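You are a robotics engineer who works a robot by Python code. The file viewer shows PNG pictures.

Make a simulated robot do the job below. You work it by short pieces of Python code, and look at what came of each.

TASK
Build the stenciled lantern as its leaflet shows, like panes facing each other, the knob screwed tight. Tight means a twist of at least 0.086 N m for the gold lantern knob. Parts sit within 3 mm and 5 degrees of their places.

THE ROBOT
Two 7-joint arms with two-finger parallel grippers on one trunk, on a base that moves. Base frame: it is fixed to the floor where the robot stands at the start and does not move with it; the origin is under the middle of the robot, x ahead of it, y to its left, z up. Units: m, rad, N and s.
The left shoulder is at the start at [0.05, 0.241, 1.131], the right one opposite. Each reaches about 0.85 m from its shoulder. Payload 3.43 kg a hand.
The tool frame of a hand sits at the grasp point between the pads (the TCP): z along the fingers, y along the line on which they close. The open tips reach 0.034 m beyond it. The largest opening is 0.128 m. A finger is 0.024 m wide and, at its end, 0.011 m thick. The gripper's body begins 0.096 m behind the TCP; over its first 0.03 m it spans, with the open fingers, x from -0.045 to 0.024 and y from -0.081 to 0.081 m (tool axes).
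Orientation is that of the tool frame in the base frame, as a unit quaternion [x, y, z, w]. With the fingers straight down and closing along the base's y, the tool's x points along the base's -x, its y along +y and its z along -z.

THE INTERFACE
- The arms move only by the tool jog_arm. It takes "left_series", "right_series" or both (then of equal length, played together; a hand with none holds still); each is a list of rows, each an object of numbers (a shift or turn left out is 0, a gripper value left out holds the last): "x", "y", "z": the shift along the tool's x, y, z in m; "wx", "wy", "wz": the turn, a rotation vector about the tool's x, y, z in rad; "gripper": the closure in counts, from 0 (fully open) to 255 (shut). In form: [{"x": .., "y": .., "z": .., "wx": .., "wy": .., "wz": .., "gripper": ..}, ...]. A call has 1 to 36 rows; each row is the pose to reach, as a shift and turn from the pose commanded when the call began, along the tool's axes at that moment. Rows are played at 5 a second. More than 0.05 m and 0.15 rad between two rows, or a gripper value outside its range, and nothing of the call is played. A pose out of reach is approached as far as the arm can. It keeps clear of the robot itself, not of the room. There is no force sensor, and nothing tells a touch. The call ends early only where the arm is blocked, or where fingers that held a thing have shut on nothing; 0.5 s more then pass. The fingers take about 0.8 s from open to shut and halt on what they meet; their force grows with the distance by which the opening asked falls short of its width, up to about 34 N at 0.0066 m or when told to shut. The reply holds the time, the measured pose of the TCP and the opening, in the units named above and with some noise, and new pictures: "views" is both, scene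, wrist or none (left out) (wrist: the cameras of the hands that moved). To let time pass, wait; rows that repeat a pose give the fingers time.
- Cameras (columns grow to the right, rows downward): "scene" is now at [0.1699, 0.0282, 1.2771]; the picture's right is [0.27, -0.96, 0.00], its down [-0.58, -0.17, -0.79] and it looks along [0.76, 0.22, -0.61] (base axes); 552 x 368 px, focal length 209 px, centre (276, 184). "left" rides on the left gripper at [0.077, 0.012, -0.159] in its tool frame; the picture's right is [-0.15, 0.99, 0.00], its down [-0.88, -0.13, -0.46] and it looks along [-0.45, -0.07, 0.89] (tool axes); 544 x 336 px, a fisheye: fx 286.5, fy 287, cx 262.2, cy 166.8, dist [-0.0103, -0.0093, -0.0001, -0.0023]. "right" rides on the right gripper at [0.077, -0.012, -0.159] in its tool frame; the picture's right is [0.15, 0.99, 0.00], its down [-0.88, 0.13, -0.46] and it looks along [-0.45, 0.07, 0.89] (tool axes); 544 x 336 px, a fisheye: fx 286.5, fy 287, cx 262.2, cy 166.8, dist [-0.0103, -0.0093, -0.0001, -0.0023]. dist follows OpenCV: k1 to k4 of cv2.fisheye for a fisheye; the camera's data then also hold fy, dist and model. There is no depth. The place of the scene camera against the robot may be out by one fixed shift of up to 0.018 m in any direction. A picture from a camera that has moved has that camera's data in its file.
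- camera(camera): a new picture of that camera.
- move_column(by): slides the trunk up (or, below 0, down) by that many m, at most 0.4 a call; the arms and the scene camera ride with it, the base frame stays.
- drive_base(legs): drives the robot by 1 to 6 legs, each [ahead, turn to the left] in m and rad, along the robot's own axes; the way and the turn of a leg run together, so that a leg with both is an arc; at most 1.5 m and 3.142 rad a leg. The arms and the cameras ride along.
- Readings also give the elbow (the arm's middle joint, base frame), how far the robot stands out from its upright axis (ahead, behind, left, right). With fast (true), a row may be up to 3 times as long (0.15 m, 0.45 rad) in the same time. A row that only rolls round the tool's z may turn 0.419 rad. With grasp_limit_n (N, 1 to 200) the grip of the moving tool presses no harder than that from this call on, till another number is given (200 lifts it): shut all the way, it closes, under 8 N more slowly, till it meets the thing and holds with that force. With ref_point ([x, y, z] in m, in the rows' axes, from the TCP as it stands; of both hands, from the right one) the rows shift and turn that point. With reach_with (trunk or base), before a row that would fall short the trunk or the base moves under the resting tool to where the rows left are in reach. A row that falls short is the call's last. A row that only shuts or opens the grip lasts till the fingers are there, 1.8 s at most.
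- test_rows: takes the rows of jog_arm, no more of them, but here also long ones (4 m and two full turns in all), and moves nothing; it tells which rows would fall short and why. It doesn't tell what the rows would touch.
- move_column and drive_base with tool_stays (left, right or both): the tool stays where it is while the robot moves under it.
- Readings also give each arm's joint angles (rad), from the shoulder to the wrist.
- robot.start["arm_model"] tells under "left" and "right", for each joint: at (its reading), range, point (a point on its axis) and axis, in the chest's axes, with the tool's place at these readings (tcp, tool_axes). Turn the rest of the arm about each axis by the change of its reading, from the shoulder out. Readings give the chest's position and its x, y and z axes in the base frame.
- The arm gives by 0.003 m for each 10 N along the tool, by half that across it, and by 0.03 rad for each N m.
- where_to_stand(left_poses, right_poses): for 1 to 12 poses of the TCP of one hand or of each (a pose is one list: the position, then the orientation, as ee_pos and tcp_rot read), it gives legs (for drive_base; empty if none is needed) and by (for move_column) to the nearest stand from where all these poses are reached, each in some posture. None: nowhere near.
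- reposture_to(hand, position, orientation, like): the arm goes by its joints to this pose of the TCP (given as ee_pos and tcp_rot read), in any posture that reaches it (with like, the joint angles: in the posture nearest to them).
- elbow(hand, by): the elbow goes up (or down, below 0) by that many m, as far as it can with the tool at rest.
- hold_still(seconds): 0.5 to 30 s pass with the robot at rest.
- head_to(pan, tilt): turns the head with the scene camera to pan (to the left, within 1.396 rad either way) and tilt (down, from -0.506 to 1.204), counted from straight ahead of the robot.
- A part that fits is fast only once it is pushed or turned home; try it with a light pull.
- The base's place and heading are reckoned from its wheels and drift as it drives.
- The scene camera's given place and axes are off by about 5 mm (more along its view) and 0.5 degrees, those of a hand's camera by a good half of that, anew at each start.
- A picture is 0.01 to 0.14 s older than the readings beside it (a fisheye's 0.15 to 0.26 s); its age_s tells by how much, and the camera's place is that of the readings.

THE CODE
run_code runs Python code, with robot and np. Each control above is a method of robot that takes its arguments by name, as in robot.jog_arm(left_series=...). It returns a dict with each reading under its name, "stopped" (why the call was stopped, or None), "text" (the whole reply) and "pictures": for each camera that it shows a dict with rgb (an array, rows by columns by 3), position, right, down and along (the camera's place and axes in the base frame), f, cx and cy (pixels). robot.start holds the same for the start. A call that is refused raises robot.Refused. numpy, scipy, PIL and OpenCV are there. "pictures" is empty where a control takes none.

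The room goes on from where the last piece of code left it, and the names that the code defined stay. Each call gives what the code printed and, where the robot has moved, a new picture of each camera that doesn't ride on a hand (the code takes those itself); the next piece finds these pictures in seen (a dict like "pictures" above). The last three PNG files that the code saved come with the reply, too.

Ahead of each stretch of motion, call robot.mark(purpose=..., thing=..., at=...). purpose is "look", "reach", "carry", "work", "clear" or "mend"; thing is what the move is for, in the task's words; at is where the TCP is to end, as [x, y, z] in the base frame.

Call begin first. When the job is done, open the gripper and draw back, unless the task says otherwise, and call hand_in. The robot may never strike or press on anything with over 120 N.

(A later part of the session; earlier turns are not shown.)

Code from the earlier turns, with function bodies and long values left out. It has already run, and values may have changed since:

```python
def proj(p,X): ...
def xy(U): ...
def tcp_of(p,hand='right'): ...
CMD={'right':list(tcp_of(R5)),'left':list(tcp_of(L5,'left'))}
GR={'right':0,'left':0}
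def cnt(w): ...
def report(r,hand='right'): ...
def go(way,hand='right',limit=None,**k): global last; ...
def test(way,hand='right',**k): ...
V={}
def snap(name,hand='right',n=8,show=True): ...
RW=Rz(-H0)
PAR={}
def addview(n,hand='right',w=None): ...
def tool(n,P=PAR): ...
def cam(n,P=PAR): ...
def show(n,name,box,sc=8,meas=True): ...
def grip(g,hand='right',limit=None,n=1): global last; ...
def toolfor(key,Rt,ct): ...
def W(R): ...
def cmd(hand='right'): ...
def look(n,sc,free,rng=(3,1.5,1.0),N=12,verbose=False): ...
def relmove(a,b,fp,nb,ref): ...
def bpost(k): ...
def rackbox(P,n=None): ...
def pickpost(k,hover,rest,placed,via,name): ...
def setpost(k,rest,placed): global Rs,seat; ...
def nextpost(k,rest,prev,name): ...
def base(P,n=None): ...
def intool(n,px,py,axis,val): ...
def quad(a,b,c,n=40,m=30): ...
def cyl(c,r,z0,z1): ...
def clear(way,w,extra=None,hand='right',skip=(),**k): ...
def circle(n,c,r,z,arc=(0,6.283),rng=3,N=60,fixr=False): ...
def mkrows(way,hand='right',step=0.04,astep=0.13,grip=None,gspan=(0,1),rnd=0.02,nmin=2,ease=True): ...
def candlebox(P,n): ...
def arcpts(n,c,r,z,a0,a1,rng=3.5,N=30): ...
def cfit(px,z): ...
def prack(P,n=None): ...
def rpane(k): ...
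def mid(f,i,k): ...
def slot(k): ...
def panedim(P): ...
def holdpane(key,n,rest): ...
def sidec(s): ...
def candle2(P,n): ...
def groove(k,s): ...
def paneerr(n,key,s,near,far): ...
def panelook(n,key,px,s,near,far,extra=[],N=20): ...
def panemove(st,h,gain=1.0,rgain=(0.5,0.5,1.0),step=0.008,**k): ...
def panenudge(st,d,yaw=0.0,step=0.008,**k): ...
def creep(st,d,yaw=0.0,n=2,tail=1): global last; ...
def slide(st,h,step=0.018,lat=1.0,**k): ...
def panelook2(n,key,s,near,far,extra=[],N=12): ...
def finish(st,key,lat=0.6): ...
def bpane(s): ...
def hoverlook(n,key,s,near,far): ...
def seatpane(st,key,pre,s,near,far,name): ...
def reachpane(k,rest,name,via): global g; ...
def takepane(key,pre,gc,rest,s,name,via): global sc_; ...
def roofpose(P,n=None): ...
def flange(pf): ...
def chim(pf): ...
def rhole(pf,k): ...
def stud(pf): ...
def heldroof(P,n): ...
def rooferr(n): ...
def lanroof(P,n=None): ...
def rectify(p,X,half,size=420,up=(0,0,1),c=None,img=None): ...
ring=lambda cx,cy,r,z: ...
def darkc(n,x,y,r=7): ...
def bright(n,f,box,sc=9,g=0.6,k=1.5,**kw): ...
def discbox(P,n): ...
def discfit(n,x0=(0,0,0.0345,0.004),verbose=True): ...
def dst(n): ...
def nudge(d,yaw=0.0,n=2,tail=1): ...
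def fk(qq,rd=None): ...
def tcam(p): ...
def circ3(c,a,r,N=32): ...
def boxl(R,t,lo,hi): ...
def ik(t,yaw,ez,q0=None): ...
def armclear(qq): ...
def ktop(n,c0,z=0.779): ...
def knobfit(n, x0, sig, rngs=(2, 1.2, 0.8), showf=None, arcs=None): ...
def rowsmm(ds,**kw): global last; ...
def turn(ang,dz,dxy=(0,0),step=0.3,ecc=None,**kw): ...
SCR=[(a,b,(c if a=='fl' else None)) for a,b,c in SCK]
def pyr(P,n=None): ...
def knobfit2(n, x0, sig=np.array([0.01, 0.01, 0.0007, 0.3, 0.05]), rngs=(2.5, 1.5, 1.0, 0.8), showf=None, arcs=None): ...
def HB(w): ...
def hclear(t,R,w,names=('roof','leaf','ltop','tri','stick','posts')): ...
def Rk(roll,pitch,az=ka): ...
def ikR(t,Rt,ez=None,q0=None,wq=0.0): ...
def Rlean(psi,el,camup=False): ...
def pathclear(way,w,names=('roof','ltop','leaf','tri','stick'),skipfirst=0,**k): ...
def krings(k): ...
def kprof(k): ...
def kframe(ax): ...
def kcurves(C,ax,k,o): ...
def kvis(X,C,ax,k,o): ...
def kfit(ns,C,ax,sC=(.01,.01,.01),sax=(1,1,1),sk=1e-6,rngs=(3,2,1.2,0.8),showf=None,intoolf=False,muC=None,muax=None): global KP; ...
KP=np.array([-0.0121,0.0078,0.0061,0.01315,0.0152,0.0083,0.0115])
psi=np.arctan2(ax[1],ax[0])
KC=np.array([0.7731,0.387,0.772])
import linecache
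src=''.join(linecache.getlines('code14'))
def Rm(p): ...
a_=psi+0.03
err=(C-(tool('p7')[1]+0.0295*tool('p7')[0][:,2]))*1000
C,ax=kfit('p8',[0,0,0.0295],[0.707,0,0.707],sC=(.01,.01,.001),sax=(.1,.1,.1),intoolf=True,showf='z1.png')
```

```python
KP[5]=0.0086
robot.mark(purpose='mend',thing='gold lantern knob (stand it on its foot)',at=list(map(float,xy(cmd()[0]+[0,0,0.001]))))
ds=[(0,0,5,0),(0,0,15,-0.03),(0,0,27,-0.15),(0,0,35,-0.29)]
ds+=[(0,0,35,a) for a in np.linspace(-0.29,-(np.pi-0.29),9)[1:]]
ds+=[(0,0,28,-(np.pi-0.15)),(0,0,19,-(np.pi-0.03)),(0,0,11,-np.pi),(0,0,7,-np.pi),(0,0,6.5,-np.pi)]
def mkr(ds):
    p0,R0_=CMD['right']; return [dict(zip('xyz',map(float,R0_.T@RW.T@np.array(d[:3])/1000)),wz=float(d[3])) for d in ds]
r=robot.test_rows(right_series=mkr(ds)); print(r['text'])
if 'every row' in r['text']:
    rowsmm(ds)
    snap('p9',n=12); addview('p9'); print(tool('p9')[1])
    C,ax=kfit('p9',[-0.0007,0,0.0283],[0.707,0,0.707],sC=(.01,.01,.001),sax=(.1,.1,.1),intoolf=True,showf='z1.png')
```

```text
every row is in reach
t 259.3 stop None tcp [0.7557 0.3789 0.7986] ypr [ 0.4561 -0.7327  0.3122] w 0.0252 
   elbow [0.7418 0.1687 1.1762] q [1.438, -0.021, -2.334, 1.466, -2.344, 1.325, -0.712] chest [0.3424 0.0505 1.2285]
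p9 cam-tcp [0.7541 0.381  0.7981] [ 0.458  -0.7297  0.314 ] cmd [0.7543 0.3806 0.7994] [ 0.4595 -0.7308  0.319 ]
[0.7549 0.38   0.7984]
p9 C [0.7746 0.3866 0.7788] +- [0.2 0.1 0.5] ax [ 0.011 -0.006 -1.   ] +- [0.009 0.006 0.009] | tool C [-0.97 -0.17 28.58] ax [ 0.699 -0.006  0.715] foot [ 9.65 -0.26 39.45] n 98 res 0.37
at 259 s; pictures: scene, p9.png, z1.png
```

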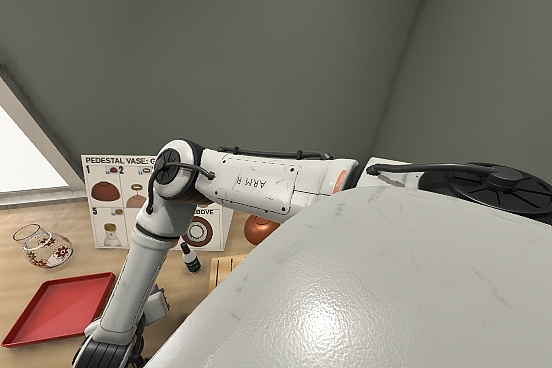

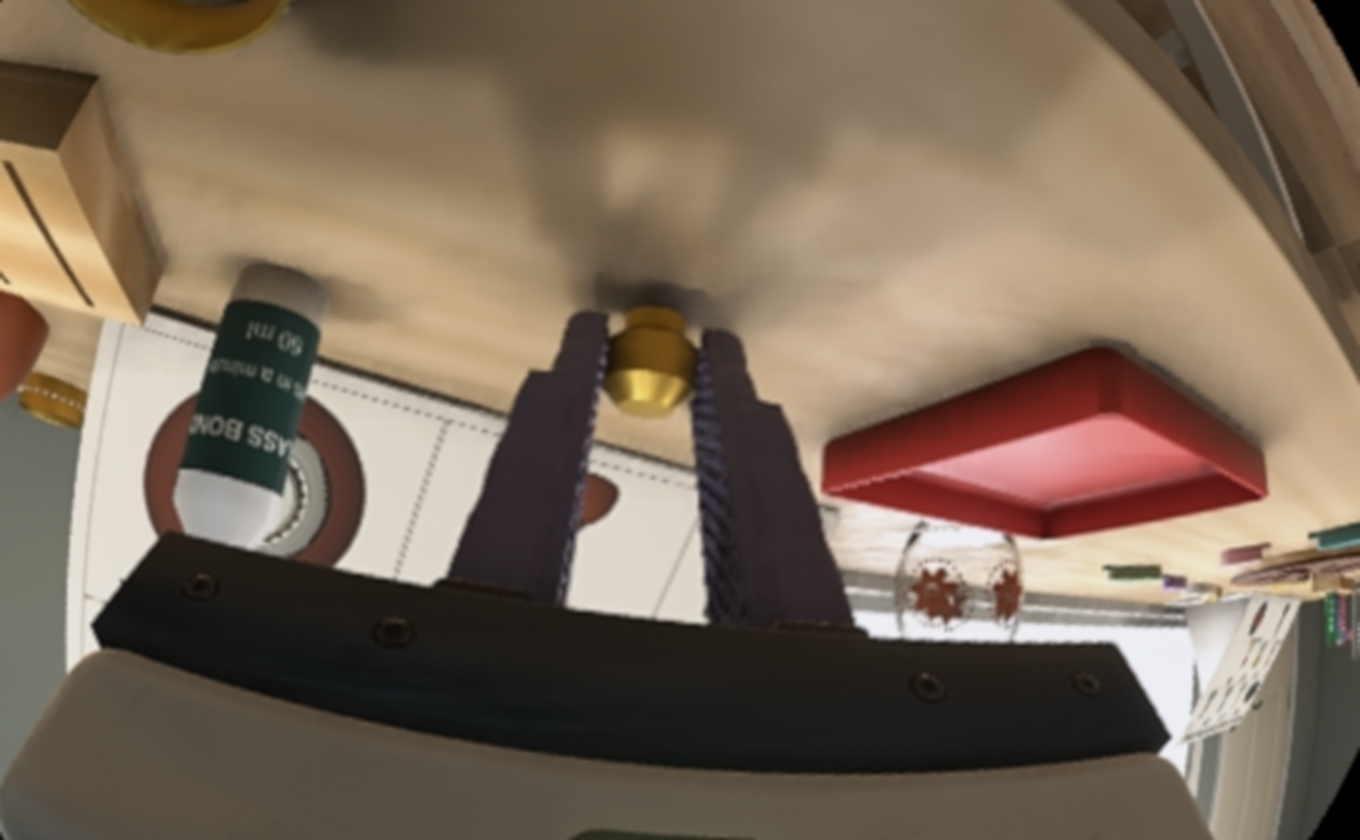

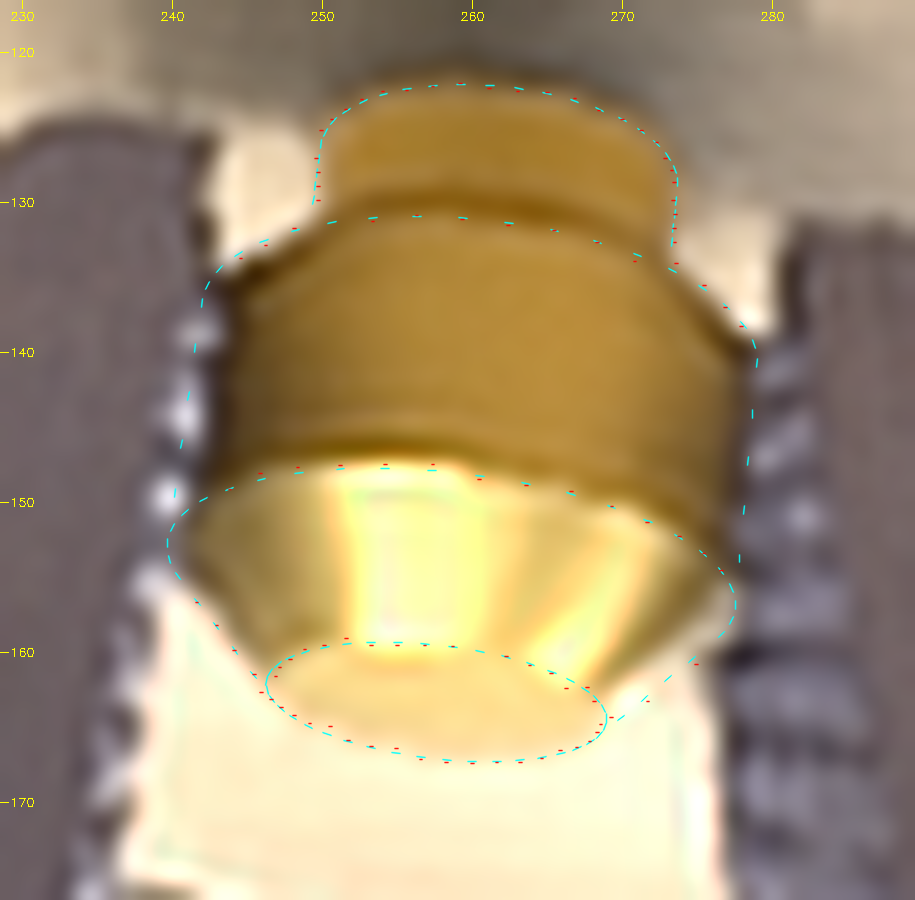

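```python
nudge((0,0,-5.0),n=3)
snap('pa',n=8,show=False); addview('pa'); print(tool('pa')[1])
last=robot.jog_arm(right_series=[{'gripper':cnt(0.029)},{'gripper':cnt(0.042)}]); GR['right']=cnt(0.042); report(last)
snap('pb',n=12,show=False); addview('pb'); print(tool('pb')[1])
C,ax=kfit('pb',[-0.0009,0,0.0284],[0.707,0,0.707],sC=(.01,.01,.001),sax=(.1,.1,.1),intoolf=True,showf='z1.png')
```

```text
t 260.4 stop None tcp [0.7558 0.381  0.7943] ypr [ 0.4561 -0.7327  0.3122] w 0.0252 
   elbow [0.7461 0.1681 1.1731] q [1.426, -0.026, -2.337, 1.449, -2.349, 1.319, -0.712] chest [0.3424 0.0505 1.2285]
pa cam-tcp [0.7549 0.382  0.7945] [ 0.4571 -0.7308  0.3143] cmd [0.7543 0.3806 0.7944] [ 0.4595 -0.7308  0.319 ]
[0.7553 0.3815 0.7944]
t 261.4 stop None tcp [0.7558 0.3811 0.7944] ypr [ 0.4571 -0.7325  0.3147] w 0.0423 
   elbow [0.7461 0.1681 1.1731] q [1.426, -0.026, -2.337, 1.45, -2.349, 1.319, -0.712] chest [0.3424 0.0505 1.2285]
pb cam-tcp [0.7548 0.3822 0.7945] [ 0.4571 -0.7308  0.3144] cmd [0.7543 0.3806 0.7944] [ 0.4595 -0.7308  0.319 ]
[0.7553 0.3816 0.7945]
pb C [0.7753 0.3885 0.7741] +- [0.2 0.1 0.5] ax [ 0.014 -0.004 -1.   ] +- [0.009 0.006 0.009] | tool C [-0.61 -0.08 29.38] ax [ 0.697 -0.005  0.717] foot [ 9.99 -0.16 40.27] n 116 res 0.38
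at 261 s; pictures: scene, z1.png
```

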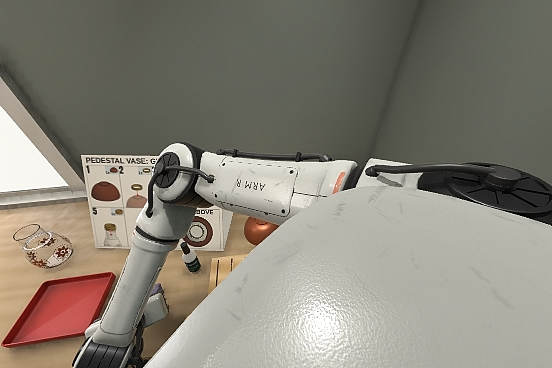

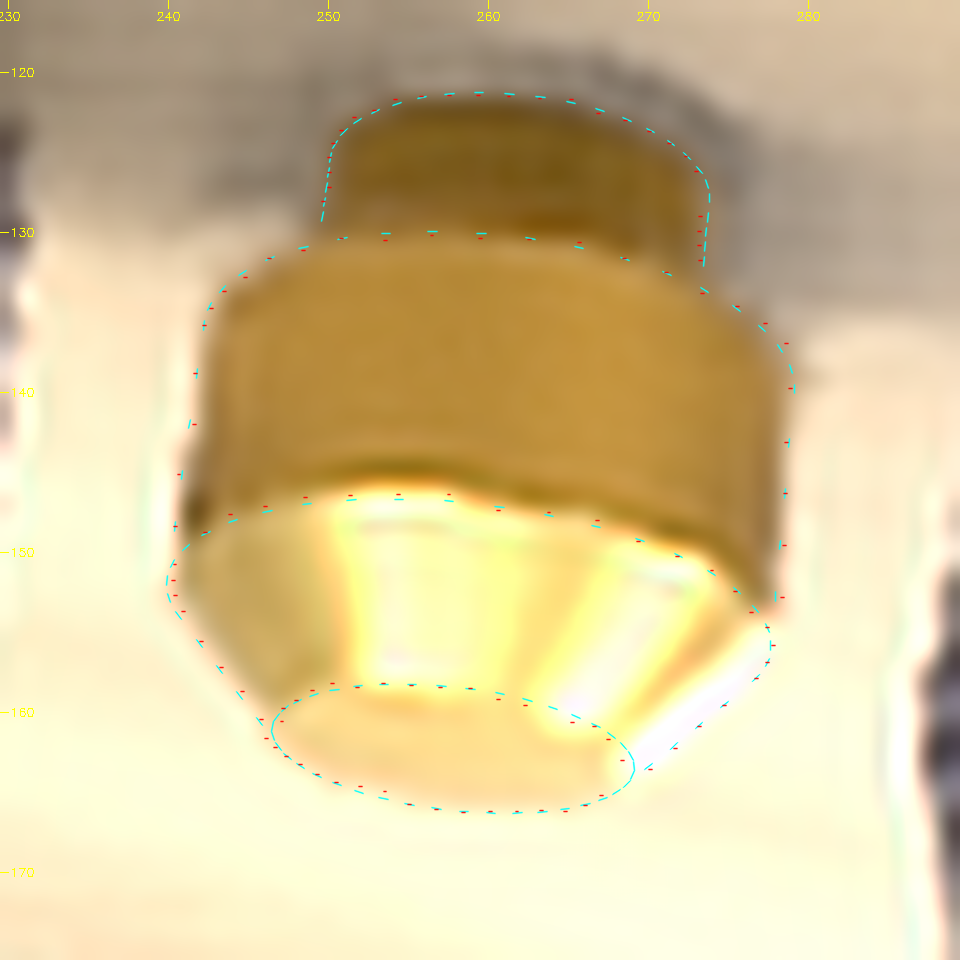

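```python
KC=np.array([0.7753,0.3885,0.7742])
robot.mark(purpose='reach',thing='gold lantern knob',at=list(map(float,xy(KC+[0,0,0.0245]))))
off=np.array([-0.0008,-0.0006,0])
def lp(el,dz): R=Rlean(psi,np.radians(el),False); return (KC+off+[0,0,dz]-0.029*R[:,2],W(R))
way=[lp(52,0.005),lp(70,0.009),lp(85,0.007),(KC+off+[0,0,0.030],psi,0.01)]
r=test(way,rnd=0.008); pathclear(way,0.044,names=('vleaf','glue','leaf'))
if 'every row' in r['text']:
    go(way,rnd=0.008,astep=0.12)
    snap('pc',n=12,show=False); addview('pc'); print(tool('pc')[1])
    C,ax=kfit('pc',KC,[0,0,-1],sC=(.01,.01,.0005),sax=(.005,.005,.005),showf='z1.png')
    err=(C-(tool('pc')[1]+0.0245*tool('pc')[0][:,2]))*1000; print('err',err)
```

```text
9 every row is in reach
{'glue': (44, 'body', [0.774, 0.388, 0.804])}
t 263.6 stop None tcp [0.7775 0.3865 0.804 ] ypr [ 0.3345 -0.002   0.002 ] w 0.0423 
   elbow [0.7953 0.1147 1.1667] q [1.384, 0.227, -1.927, 1.073, -1.548, 1.134, -1.763] chest [0.344  0.0516 1.2305]
pc cam-tcp [0.7755 0.3886 0.8045] [ 0.3355 -0.001   0.0007] cmd [0.7745 0.3879 0.8042] [ 0.3366  0.     -0.    ]
[0.7765 0.3876 0.8042]
pc C [0.774  0.3871 0.7744] +- [0.1 0.1 0.4] ax [ 0.001 -0.002 -1.   ] +- [0.004 0.004 0.004] | tool C [ 2.53  0.36 29.87] ax [ 0.001 -0.002  1.   ] foot [ 2.55  0.33 45.07] n 93 res 0.33
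err [-2.5062 -0.486  -5.3741]
at 264 s; pictures: scene, z1.png
```

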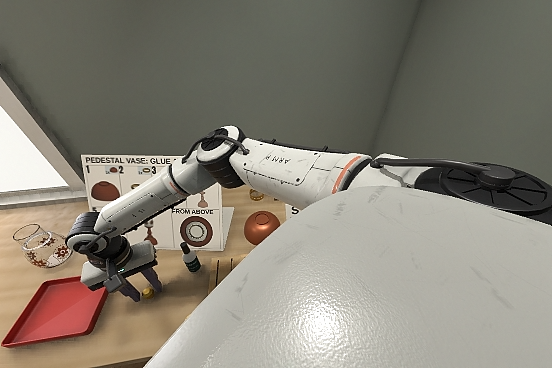

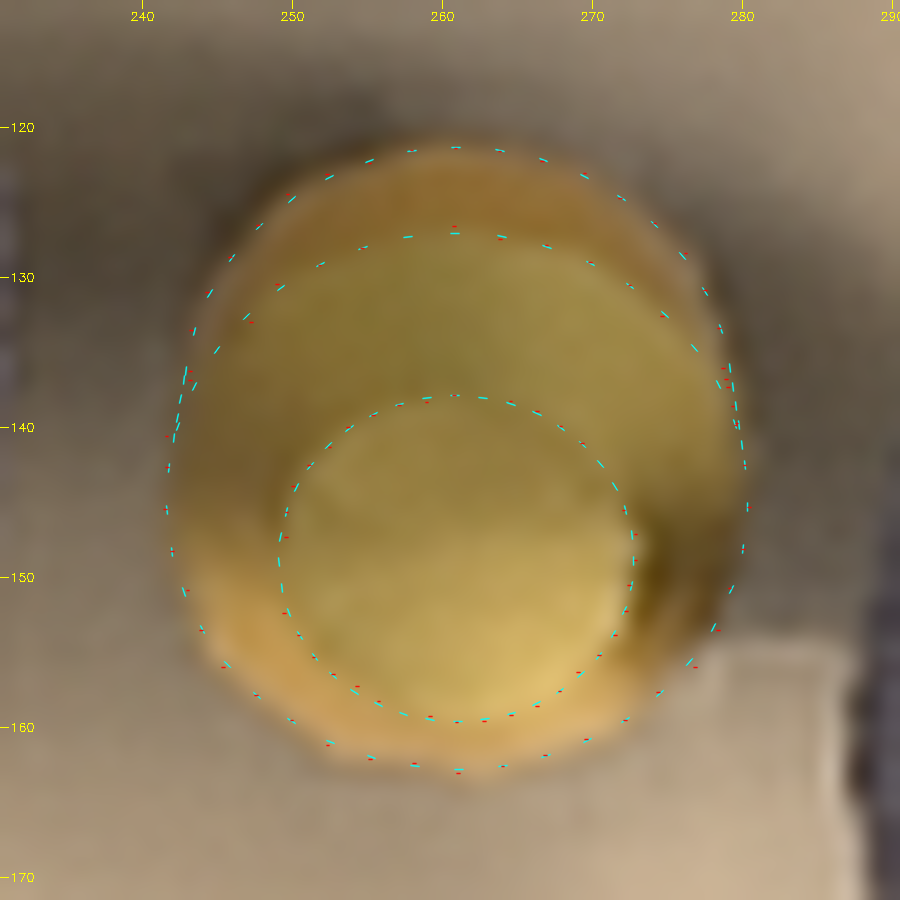

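```python
rowsmm([(-1.4,-0.3,-2.5,0,cnt(0.039)),(-2.2,-0.5,-4.6,0,cnt(0.036)),(-2.4,-0.5,-5.4,0,cnt(0.036)),(-2.4,-0.5,-5.4,0,cnt(0.036))])
snap('pd',n=12,show=False); addview('pd'); print(tool('pd')[1])
C,ax=kfit('pd',np.r_[C[:2],0.7742],[0,0,-1],sC=(.01,.01,.0005),sax=(.005,.005,.005),showf='z1.png')
err=(C-(tool('pd')[1]+0.0245*tool('pd')[0][:,2]))*1000; print('err',err)
```

```text
t 264.5 stop None tcp [0.7749 0.3878 0.7999] ypr [ 0.3345 -0.002   0.002 ] w 0.0373 
   elbow [0.7938 0.1144 1.1617] q [1.377, 0.223, -1.93, 1.077, -1.555, 1.127, -1.754] chest [0.3441 0.0517 1.2305]
pd cam-tcp [0.7743 0.3884 0.7992] [ 0.3321 -0.0035  0.0006] cmd [0.7721 0.3874 0.7988] [ 0.3366  0.     -0.    ]
[0.7746 0.3881 0.7995]
pd C [0.7744 0.3888 0.7746] +- [0.2 0.1 0.4] ax [-0.  0. -1.] +- [0.004 0.004 0.004] | tool C [ 0.09  0.7  24.89] ax [0.004 0.001 1.   ] foot [ 0.15  0.71 40.09] n 96 res 0.38
err [-0.315   0.6305 -0.3858]
at 265 s; pictures: scene, z1.png
```

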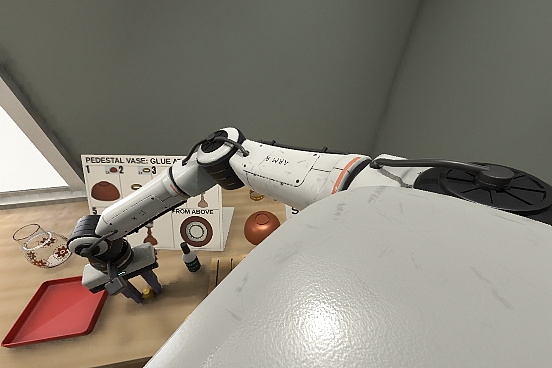

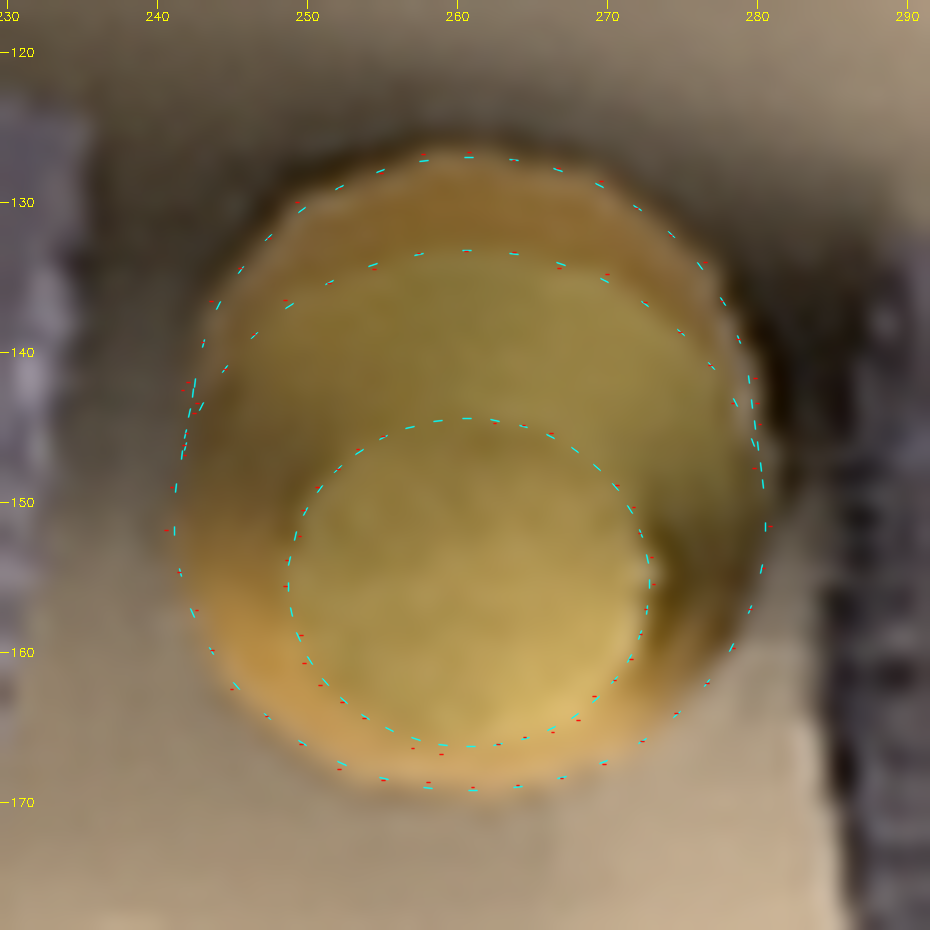

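```python
grip(255,limit=20)
snap('pe',n=12,show=False); addview('pe'); print(tool('pe')[1])
C,ax=kfit('pe',[0,0.0002,0.025],[0,0,1],sC=(.01,.01,.0005),sax=(.1,.1,.1),intoolf=True,showf='z1.png')
R,t=tool('pe'); Ct=R.T@(C-t); at=R.T@ax
if abs(Ct[0])<0.001 and at[2]>0.9993:
    S=stud(lanroof)(PAR); c0=cmd()[0]; yK=0.05
    robot.mark(purpose='carry',thing='gold lantern knob',at=list(map(float,xy(np.r_[S[:2],1.007]))))
    way=[(c0+[0,0,0.012],psi,0.015),(c0+[0,-0.005,0.11],psi),((0.80,0.29,1.02),psi),((0.88,0.05,1.08),0.2),((S[0]-.002,S[1]+0.01,1.06),yK),((S[0]+0.0005,S[1],1.03),yK,0.025),((S[0]+0.0005,S[1],1.014),yK,0.012)]
    r=test(way); pathclear(way,0.026,names=('vleaf','glue','leaf','ltop','stick'))
    if 'every row' in r['text']:
        go(way)
        look('q1',SCR,['base'])
        C,ax=kfit('q1',Ct,[0,0,1],sC=(.01,.01,.0003),sax=(.1,.1,.1),intoolf=True)
        HD=np.r_[Ct[:2],Ct[2]+0.0152]; print(HD); dst('q1')
        show('q1','z2.png',(160,10,400,220),5)
```

```text
t 265.5 stop None tcp [0.7749 0.3878 0.7999] ypr [ 0.3345 -0.002   0.002 ] w 0.0252 
   elbow [0.7938 0.1144 1.1617] q [1.377, 0.223, -1.93, 1.077, -1.555, 1.127, -1.752] chest [0.3441 0.0517 1.2305]
pe cam-tcp [0.7743 0.3884 0.7992] [ 0.3321 -0.0036  0.0006] cmd [0.7721 0.3874 0.7988] [ 0.3366  0.     -0.    ]
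[0.7746 0.3881 0.7995]
pe C [0.7748 0.3881 0.7749] +- [0.2 0.1 0.4] ax [-0.005  0.    -1.   ] +- [0.009 0.011 0.01 ] | tool C [-0.11 -0.08 24.64] ax [0.008 0.002 1.   ] foot [ 0.02 -0.05 39.84] n 71 res 0.4
26 every row is in reach
{'glue': (45, 'body', [0.772, 0.387, 0.806]), 'leaf': (68, 'f-111', [0.872, 0.073, 1.074]), 'ltop': (69, 'f-111', [0.872, 0.073, 1.074])}
t 270.9 stop None tcp [ 0.9599 -0.2277  1.0139] ypr [ 0.0471  0.     -0.    ] w 0.0252 
   elbow [ 0.6906 -0.3551  1.2265] q [1.588, 2.033, -1.518, 1.7, -1.569, 1.639, -2.686] chest [0.3438 0.0504 1.2292]
q1 cam-tcp [ 0.9592 -0.2268  1.0135] [0.0482 0.0028 0.0004] cmd [ 0.9592 -0.2267  1.014 ] [ 0.05  0.   -0.  ]
q1 C [ 0.9599 -0.2274  0.9893] +- [0.1 0.1 0.3] ax [-0.006 -0.003 -1.   ] +- [0.008 0.011 0.01 ] | tool C [-0.13 -0.13 24.57] ax [ 0.004 -0.003  1.   ] foot [-0.07 -0.18 39.77] n 80 res 0.35
[-0.0001 -0.0001  0.0398]
q1 hole-stud mm [ 1.29 -1.3   5.79] tool [ 0.9598 -0.2273  1.0139] z [-0.0025  0.0005 -1.    ] base [ 0.9581 -0.226  -0.4369]
at 271 s; pictures: scene, z1.png, z2.png
```

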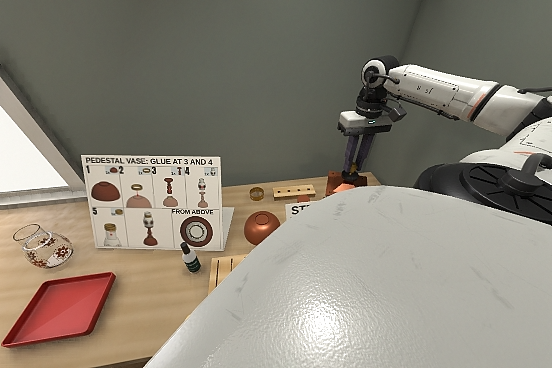

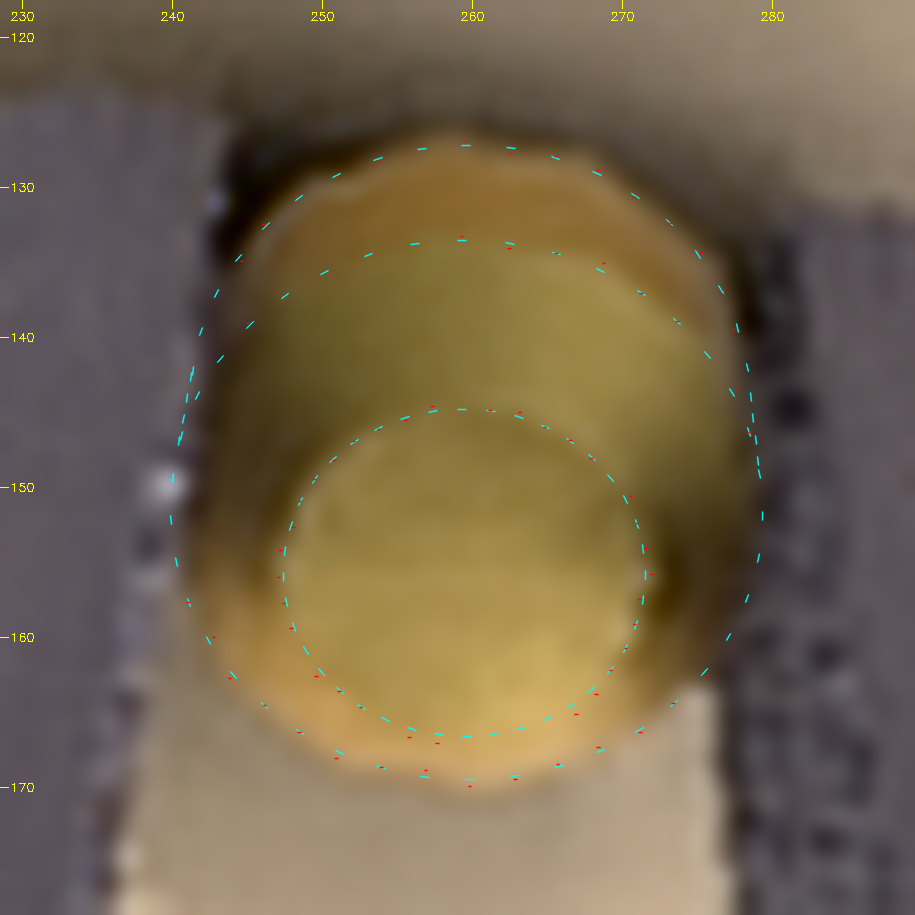

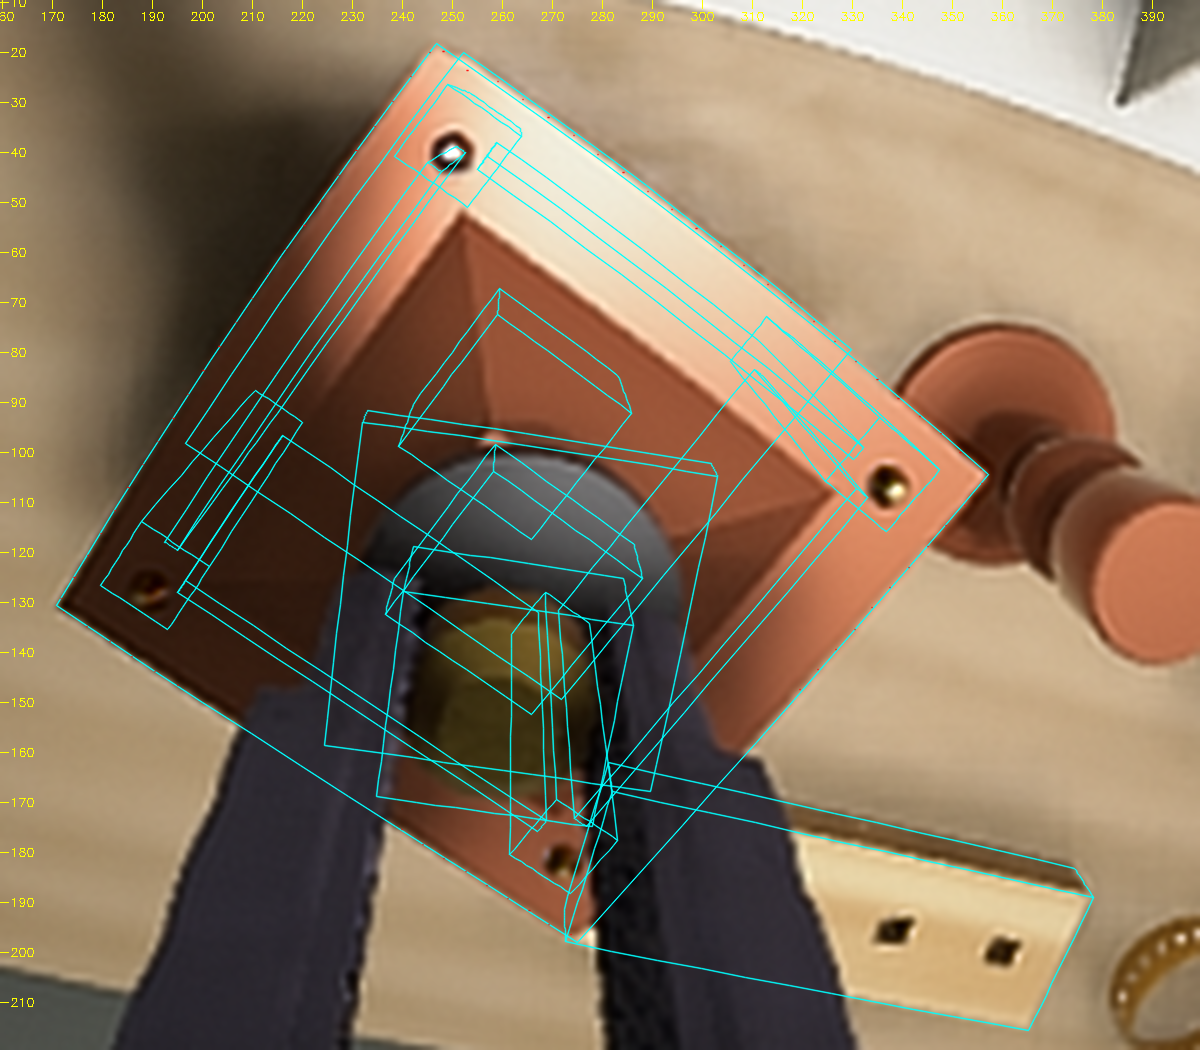

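```python
nudge((-1.0,1.3,-4.3))
look('q2',SCR,['base']); dst('q2')
```

```text
t 271.7 stop None tcp [ 0.9582 -0.2272  1.0094] ypr [ 0.0471 -0.0003  0.002 ] w 0.0252 
   elbow [ 0.6857 -0.3564  1.2316] q [1.587, 2.037, -1.529, 1.707, -1.569, 1.627, -2.683] chest [0.3437 0.0503 1.2292]
q2 cam-tcp [ 0.9576 -0.2267  1.009 ] [0.0462 0.0027 0.0013] cmd [ 0.9582 -0.2254  1.0097] [ 0.05  0.   -0.  ]
q2 hole-stud mm [-0.4   1.17  1.23] tool [ 0.9581 -0.2265  1.0093] z [-0.0024  0.0016 -1.    ] base [ 0.9581 -0.2275 -0.4405]
at 272 s; pictures: scene
```

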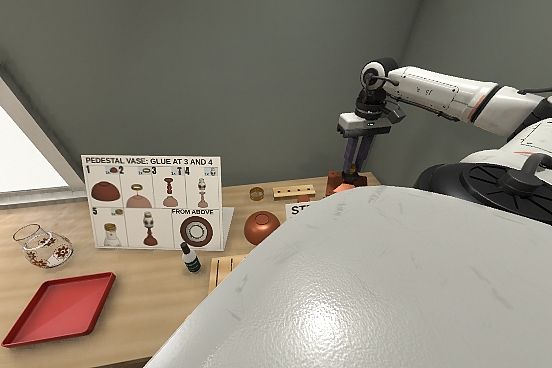

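```python
nudge((0.5,-0.7,-0.2))
look('q3',SCR,['base']); dst('q3')
```

```text
t 272.4 stop None tcp [ 0.9596 -0.2281  1.0095] ypr [ 0.0471 -0.0003  0.002 ] w 0.0252 
   elbow [ 0.6857 -0.3564  1.2316] q [1.585, 2.035, -1.525, 1.7, -1.567, 1.628, -2.688] chest [0.3437 0.0503 1.2292]
q3 cam-tcp [ 0.9588 -0.2281  1.0107] [0.0468 0.001  0.002 ] cmd [ 0.9587 -0.2261  1.0095] [ 0.05  0.   -0.  ]
q3 hole-stud mm [-0.01  0.3   1.17] tool [ 0.9592 -0.2275  1.0093] z [-0.0009  0.0021 -1.    ] base [ 0.9588 -0.2277 -0.4386]
at 272 s; pictures: scene
```

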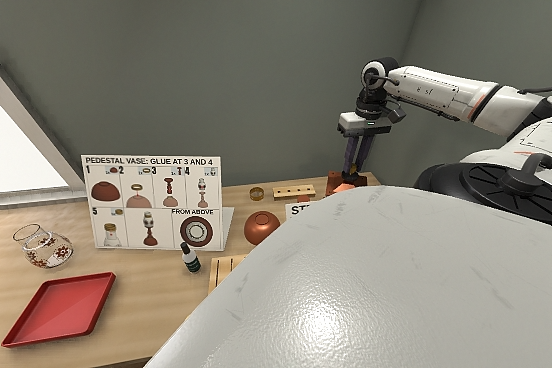

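```python
nudge((0.2,-0.2,-4.0),n=3)
def kcheck(n,showf=None):
    look(n,SCR,['base']); d=dst(n)
    C,ax=kfit(n,Ct,[0,0,1],sC=(.01,.01,.0005),sax=(.1,.1,.1),intoolf=True,showf=showf)
    print('  cmd z - tool z (mm)',round((cmd()[0][2]-tool(n)[1][2])*1000,2),' foot-stud',((C+0.0152*ax-stud(lanroof)(PAR))*1000).round(2))
kcheck('q4')
```

```text
t 273.3 stop None tcp [ 0.9594 -0.2269  1.006 ] ypr [ 0.0491  0.     -0.    ] w 0.0252 
   elbow [ 0.6875 -0.3541  1.2283] q [1.581, 2.035, -1.539, 1.702, -1.569, 1.613, -2.686] chest [0.3438 0.0504 1.2292]
q4 cam-tcp [ 0.9589 -0.2266  1.0051] [0.0496 0.0016 0.0006] cmd [ 0.9589 -0.2263  1.0055] [ 0.05  0.   -0.  ]
q4 hole-stud mm [ 0.39  0.66 -2.54] tool [ 0.9593 -0.2264  1.0056] z [-0.0012  0.0005 -1.    ] base [ 0.9585 -0.227  -0.4352]
q4 C [ 0.9594 -0.2265  0.9811] +- [0.2 0.1 0.4] ax [-0.003  0.003 -1.   ] +- [0.009 0.012 0.01 ] | tool C [-0.15 -0.09 24.48] ax [0.001 0.003 1.   ] foot [-0.13 -0.05 39.68] n 78 res 0.42
  cmd z - tool z (mm) -0.06  foot-stud [ 0.41  0.7  -2.38]
at 273 s; pictures: scene
```

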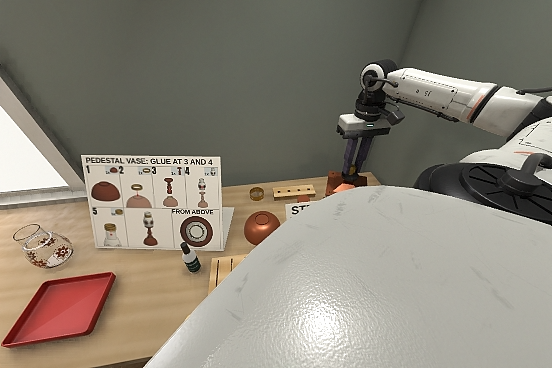

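```python
nudge((0,-0.2,-2.0),n=2)
kcheck('q5')
```

```text
t 274.0 stop None tcp [ 0.9595 -0.2276  1.0042] ypr [ 0.0471 -0.0023  0.0017] w 0.0252 
   elbow [ 0.6881 -0.3559  1.2278] q [1.581, 2.037, -1.543, 1.703, -1.569, 1.607, -2.686] chest [0.3435 0.0505 1.2292]
q5 cam-tcp [ 0.959  -0.2274  1.0044] [0.0484 0.001  0.0007] cmd [ 0.9589 -0.2265  1.0035] [ 0.05  0.   -0.  ]
q5 hole-stud mm [ 0.46  0.26 -4.32] tool [ 0.9594 -0.2271  1.0038] z [-0.0008  0.0009 -1.    ] base [ 0.9585 -0.2273 -0.4373]
q5 C [ 0.9596 -0.2273  0.9793] +- [0.2 0.1 0.4] ax [-0.002 -0.002 -1.   ] +- [0.009 0.011 0.01 ] | tool C [-0.19 -0.23 24.51] ax [ 0.001 -0.003  1.   ] foot [-0.17 -0.28 39.71] n 75 res 0.34
  cmd z - tool z (mm) -0.28  foot-stud [ 0.53  0.07 -4.19]
at 274 s; pictures: scene
```

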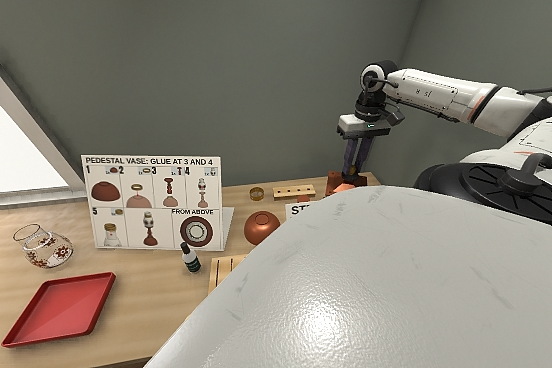

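```python
nudge((0,0,-1.5),n=2)
kcheck('q6')
c=cam('p1'); S=stud(lanroof)(PAR)+[0.0003,-0.0005,0]
Ls=[proj(c,ring(S[0],S[1],0.026,z)) for z in (0.9523,0.9593)]+[proj(c,ring(S[0],S[1],0.0034,0.9610))]
bright('p1','z1.png',(480,30,544,170),8,g=0.7,k=1.3,sig=0.85,lines=Ls)
```

```text
t 274.7 stop None tcp [ 0.9594 -0.2274  1.0042] ypr [ 0.0471 -0.0023  0.0017] w 0.0252 
   elbow [ 0.6858 -0.3544  1.2276] q [1.602, 2.035, -1.553, 1.703, -1.578, 1.616, -2.686] chest [0.3434 0.0512 1.2294]
q6 cam-tcp [ 0.9588 -0.2272  1.0044] [0.0484 0.0004 0.0007] cmd [ 0.9589 -0.2265  1.002 ] [ 0.05  0.   -0.  ]
q6 hole-stud mm [ 0.37  0.26 -4.18] tool [ 0.9592 -0.227   1.0039] z [-0.0001  0.0008 -1.    ] base [ 0.9585 -0.2272 -0.4364]
q6 C [ 0.9594 -0.2271  0.9794] +- [0.2 0.1 0.4] ax [-0.002  0.001 -1.   ] +- [0.009 0.011 0.01 ] | tool C [-0.15 -0.15 24.51] ax [0.002 0.    1.   ] foot [-0.12 -0.14 39.71] n 77 res 0.39
  cmd z - tool z (mm) -1.92  foot-stud [ 0.39  0.2  -4.04]
at 275 s; pictures: scene, z1.png
```

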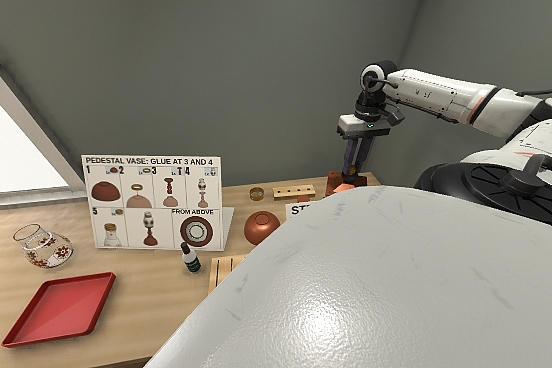

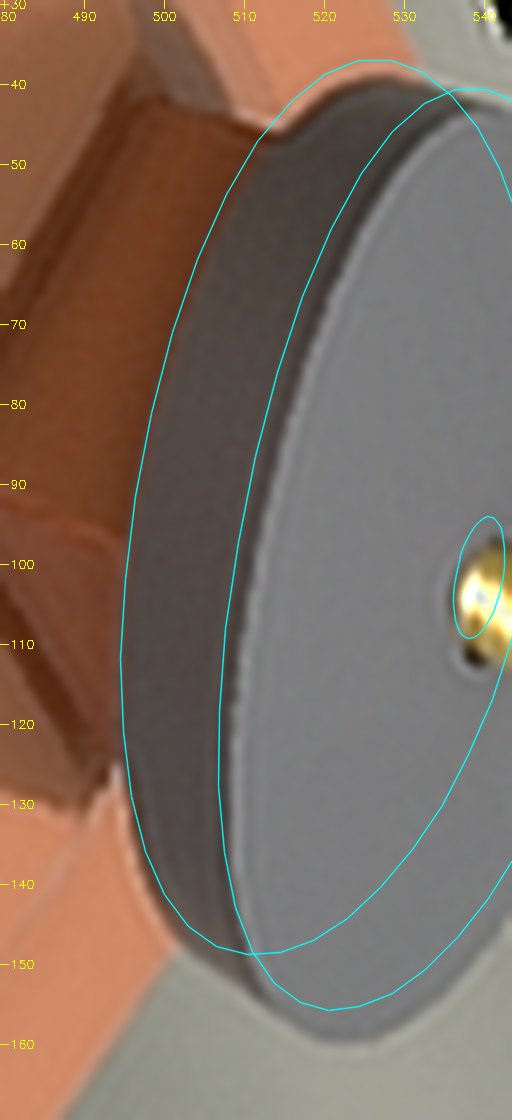

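```python
S=stud(lanroof)(PAR)
robot.mark(purpose='work',thing='gold lantern knob',at=list(map(float,xy(np.r_[S[:2],1.0]))))
def turn(ang,dz,dxy=(0,0),step=0.3,**kw):
    n=max(2,int(np.ceil(abs(ang)/step+1))); w=np.ones(n); w[0]=w[-1]=0.5; w=np.r_[w,0.08,0.005]; fs=np.cumsum(w)/w.sum()
    rowsmm([(dxy[0]*min(1,2*f),dxy[1]*min(1,2*f),dz*f,ang*f) for f in fs],**kw)
turn(1.6,-0.2)
kcheck('q7','z1.png')
show('q7','z2.png',(160,10,400,220),5)
```

```text
t 276.6 stop None tcp [ 0.9582 -0.2277  1.0046] ypr [-1.5508 -0.004  -0.002 ] w 0.0252 
   elbow [ 0.6858 -0.3544  1.2276] q [1.604, 2.035, -1.553, 1.709, -1.583, 1.62, -1.082] chest [0.3434 0.051  1.2289]
q7 cam-tcp [ 0.9575 -0.2268  1.0036] [-1.5502 -0.001  -0.0016] cmd [ 0.9589 -0.2265  1.0018] [-1.55  0.   -0.  ]
q7 hole-stud mm [ 0.43 -0.01 -4.51] tool [ 0.9584 -0.2269  1.0036] z [ 0.0014 -0.0014 -1.    ] base [ 0.9574 -0.227  -0.46  ]
q7 C [ 0.9583 -0.2272  0.9791] +- [0.2 0.1 0.4] ax [ 0.008 -0.01  -1.   ] +- [0.009 0.011 0.01 ] | tool C [-0.19 -0.11 24.49] ax [-0.009  0.007  1.   ] foot [-0.32 -0.   39.69] n 74 res 0.41
  cmd z - tool z (mm) -1.79  foot-stud [ 0.52 -0.22 -4.36]
at 277 s; pictures: scene, z1.png, z2.png
```

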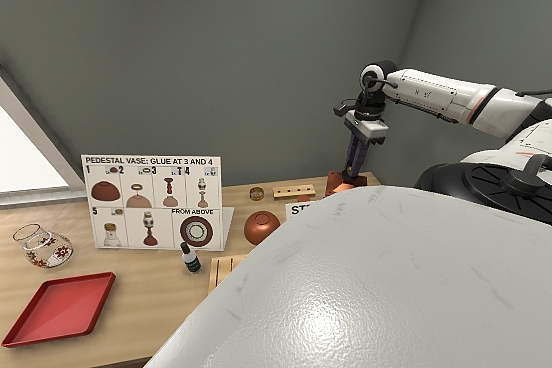

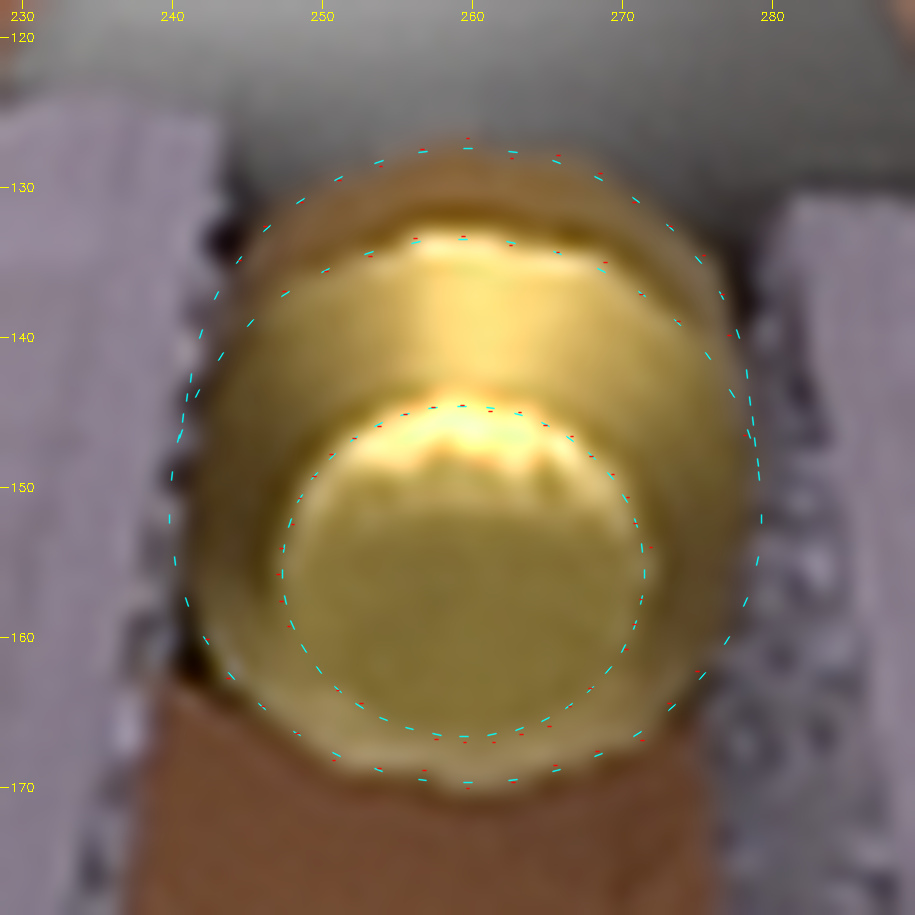

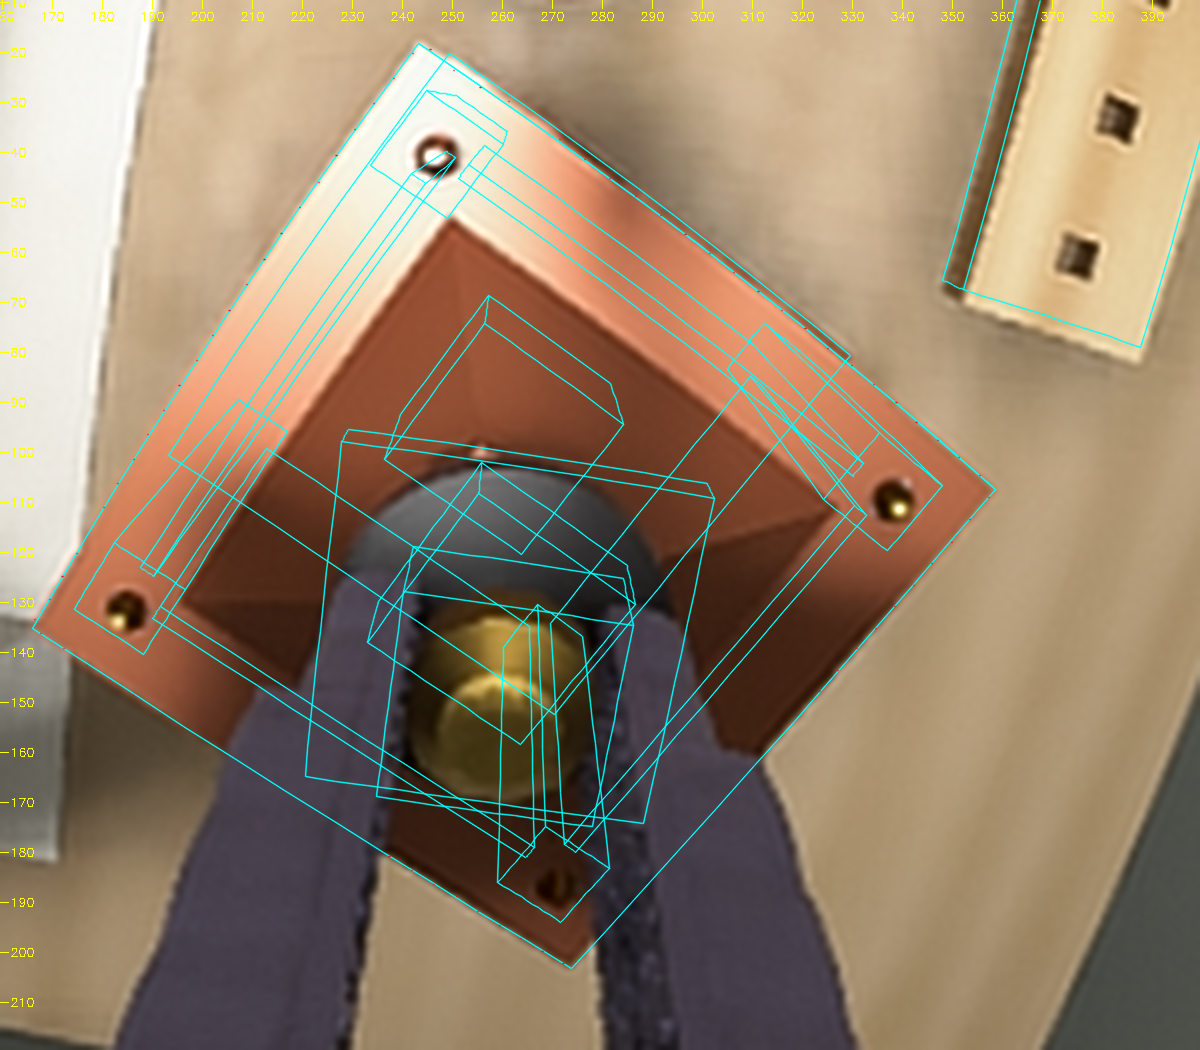

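```python
r=robot.test_rows(right_series=[dict(wz=float(a)) for a in np.linspace(0.3,3.75,12)]); print(r['text'])
if 'every row' in r['text']:
    turn(3.75,-0.7,step=0.35,grasp_limit_n=10)
    PAR['base'][2]=-0.45
    kcheck('q8')
    show('q8','z2.png',(100,0,460,240),3.7)
```

```text
every row is in reach
t 279.7 stop None tcp [ 0.9582 -0.2268  1.0039] ypr [ 0.9832 -0.0044 -0.0006] w 0.0253 
   elbow [ 0.6857 -0.3563  1.2222] q [1.606, 2.039, -1.555, 1.709, -1.581, 1.614, 2.665] chest [0.3432 0.0513 1.229 ]
q8 cam-tcp [ 0.9592 -0.2269  1.0042] [ 0.9823 -0.0054 -0.0012] cmd [ 0.9589 -0.2265  1.0011] [ 0.9832  0.     -0.    ]
q8 hole-stud mm [ 0.18  0.38 -4.78] tool [ 0.9588 -0.2266  1.0033] z [ 0.0056 -0.0007 -1.    ] base [ 0.9585 -0.2269 -0.4485]
q8 C [ 0.9591 -0.2266  0.9789] +- [0.2 0.1 0.4] ax [-0.003  0.001 -1.   ] +- [0.009 0.011 0.01 ] | tool C [-0.13 -0.07 24.45] ax [0.003 0.008 1.   ] foot [-0.09  0.06 39.65] n 70 res 0.38
  cmd z - tool z (mm) -2.22  foot-stud [ 0.05  0.44 -4.58]
at 280 s; pictures: scene, z2.png
```

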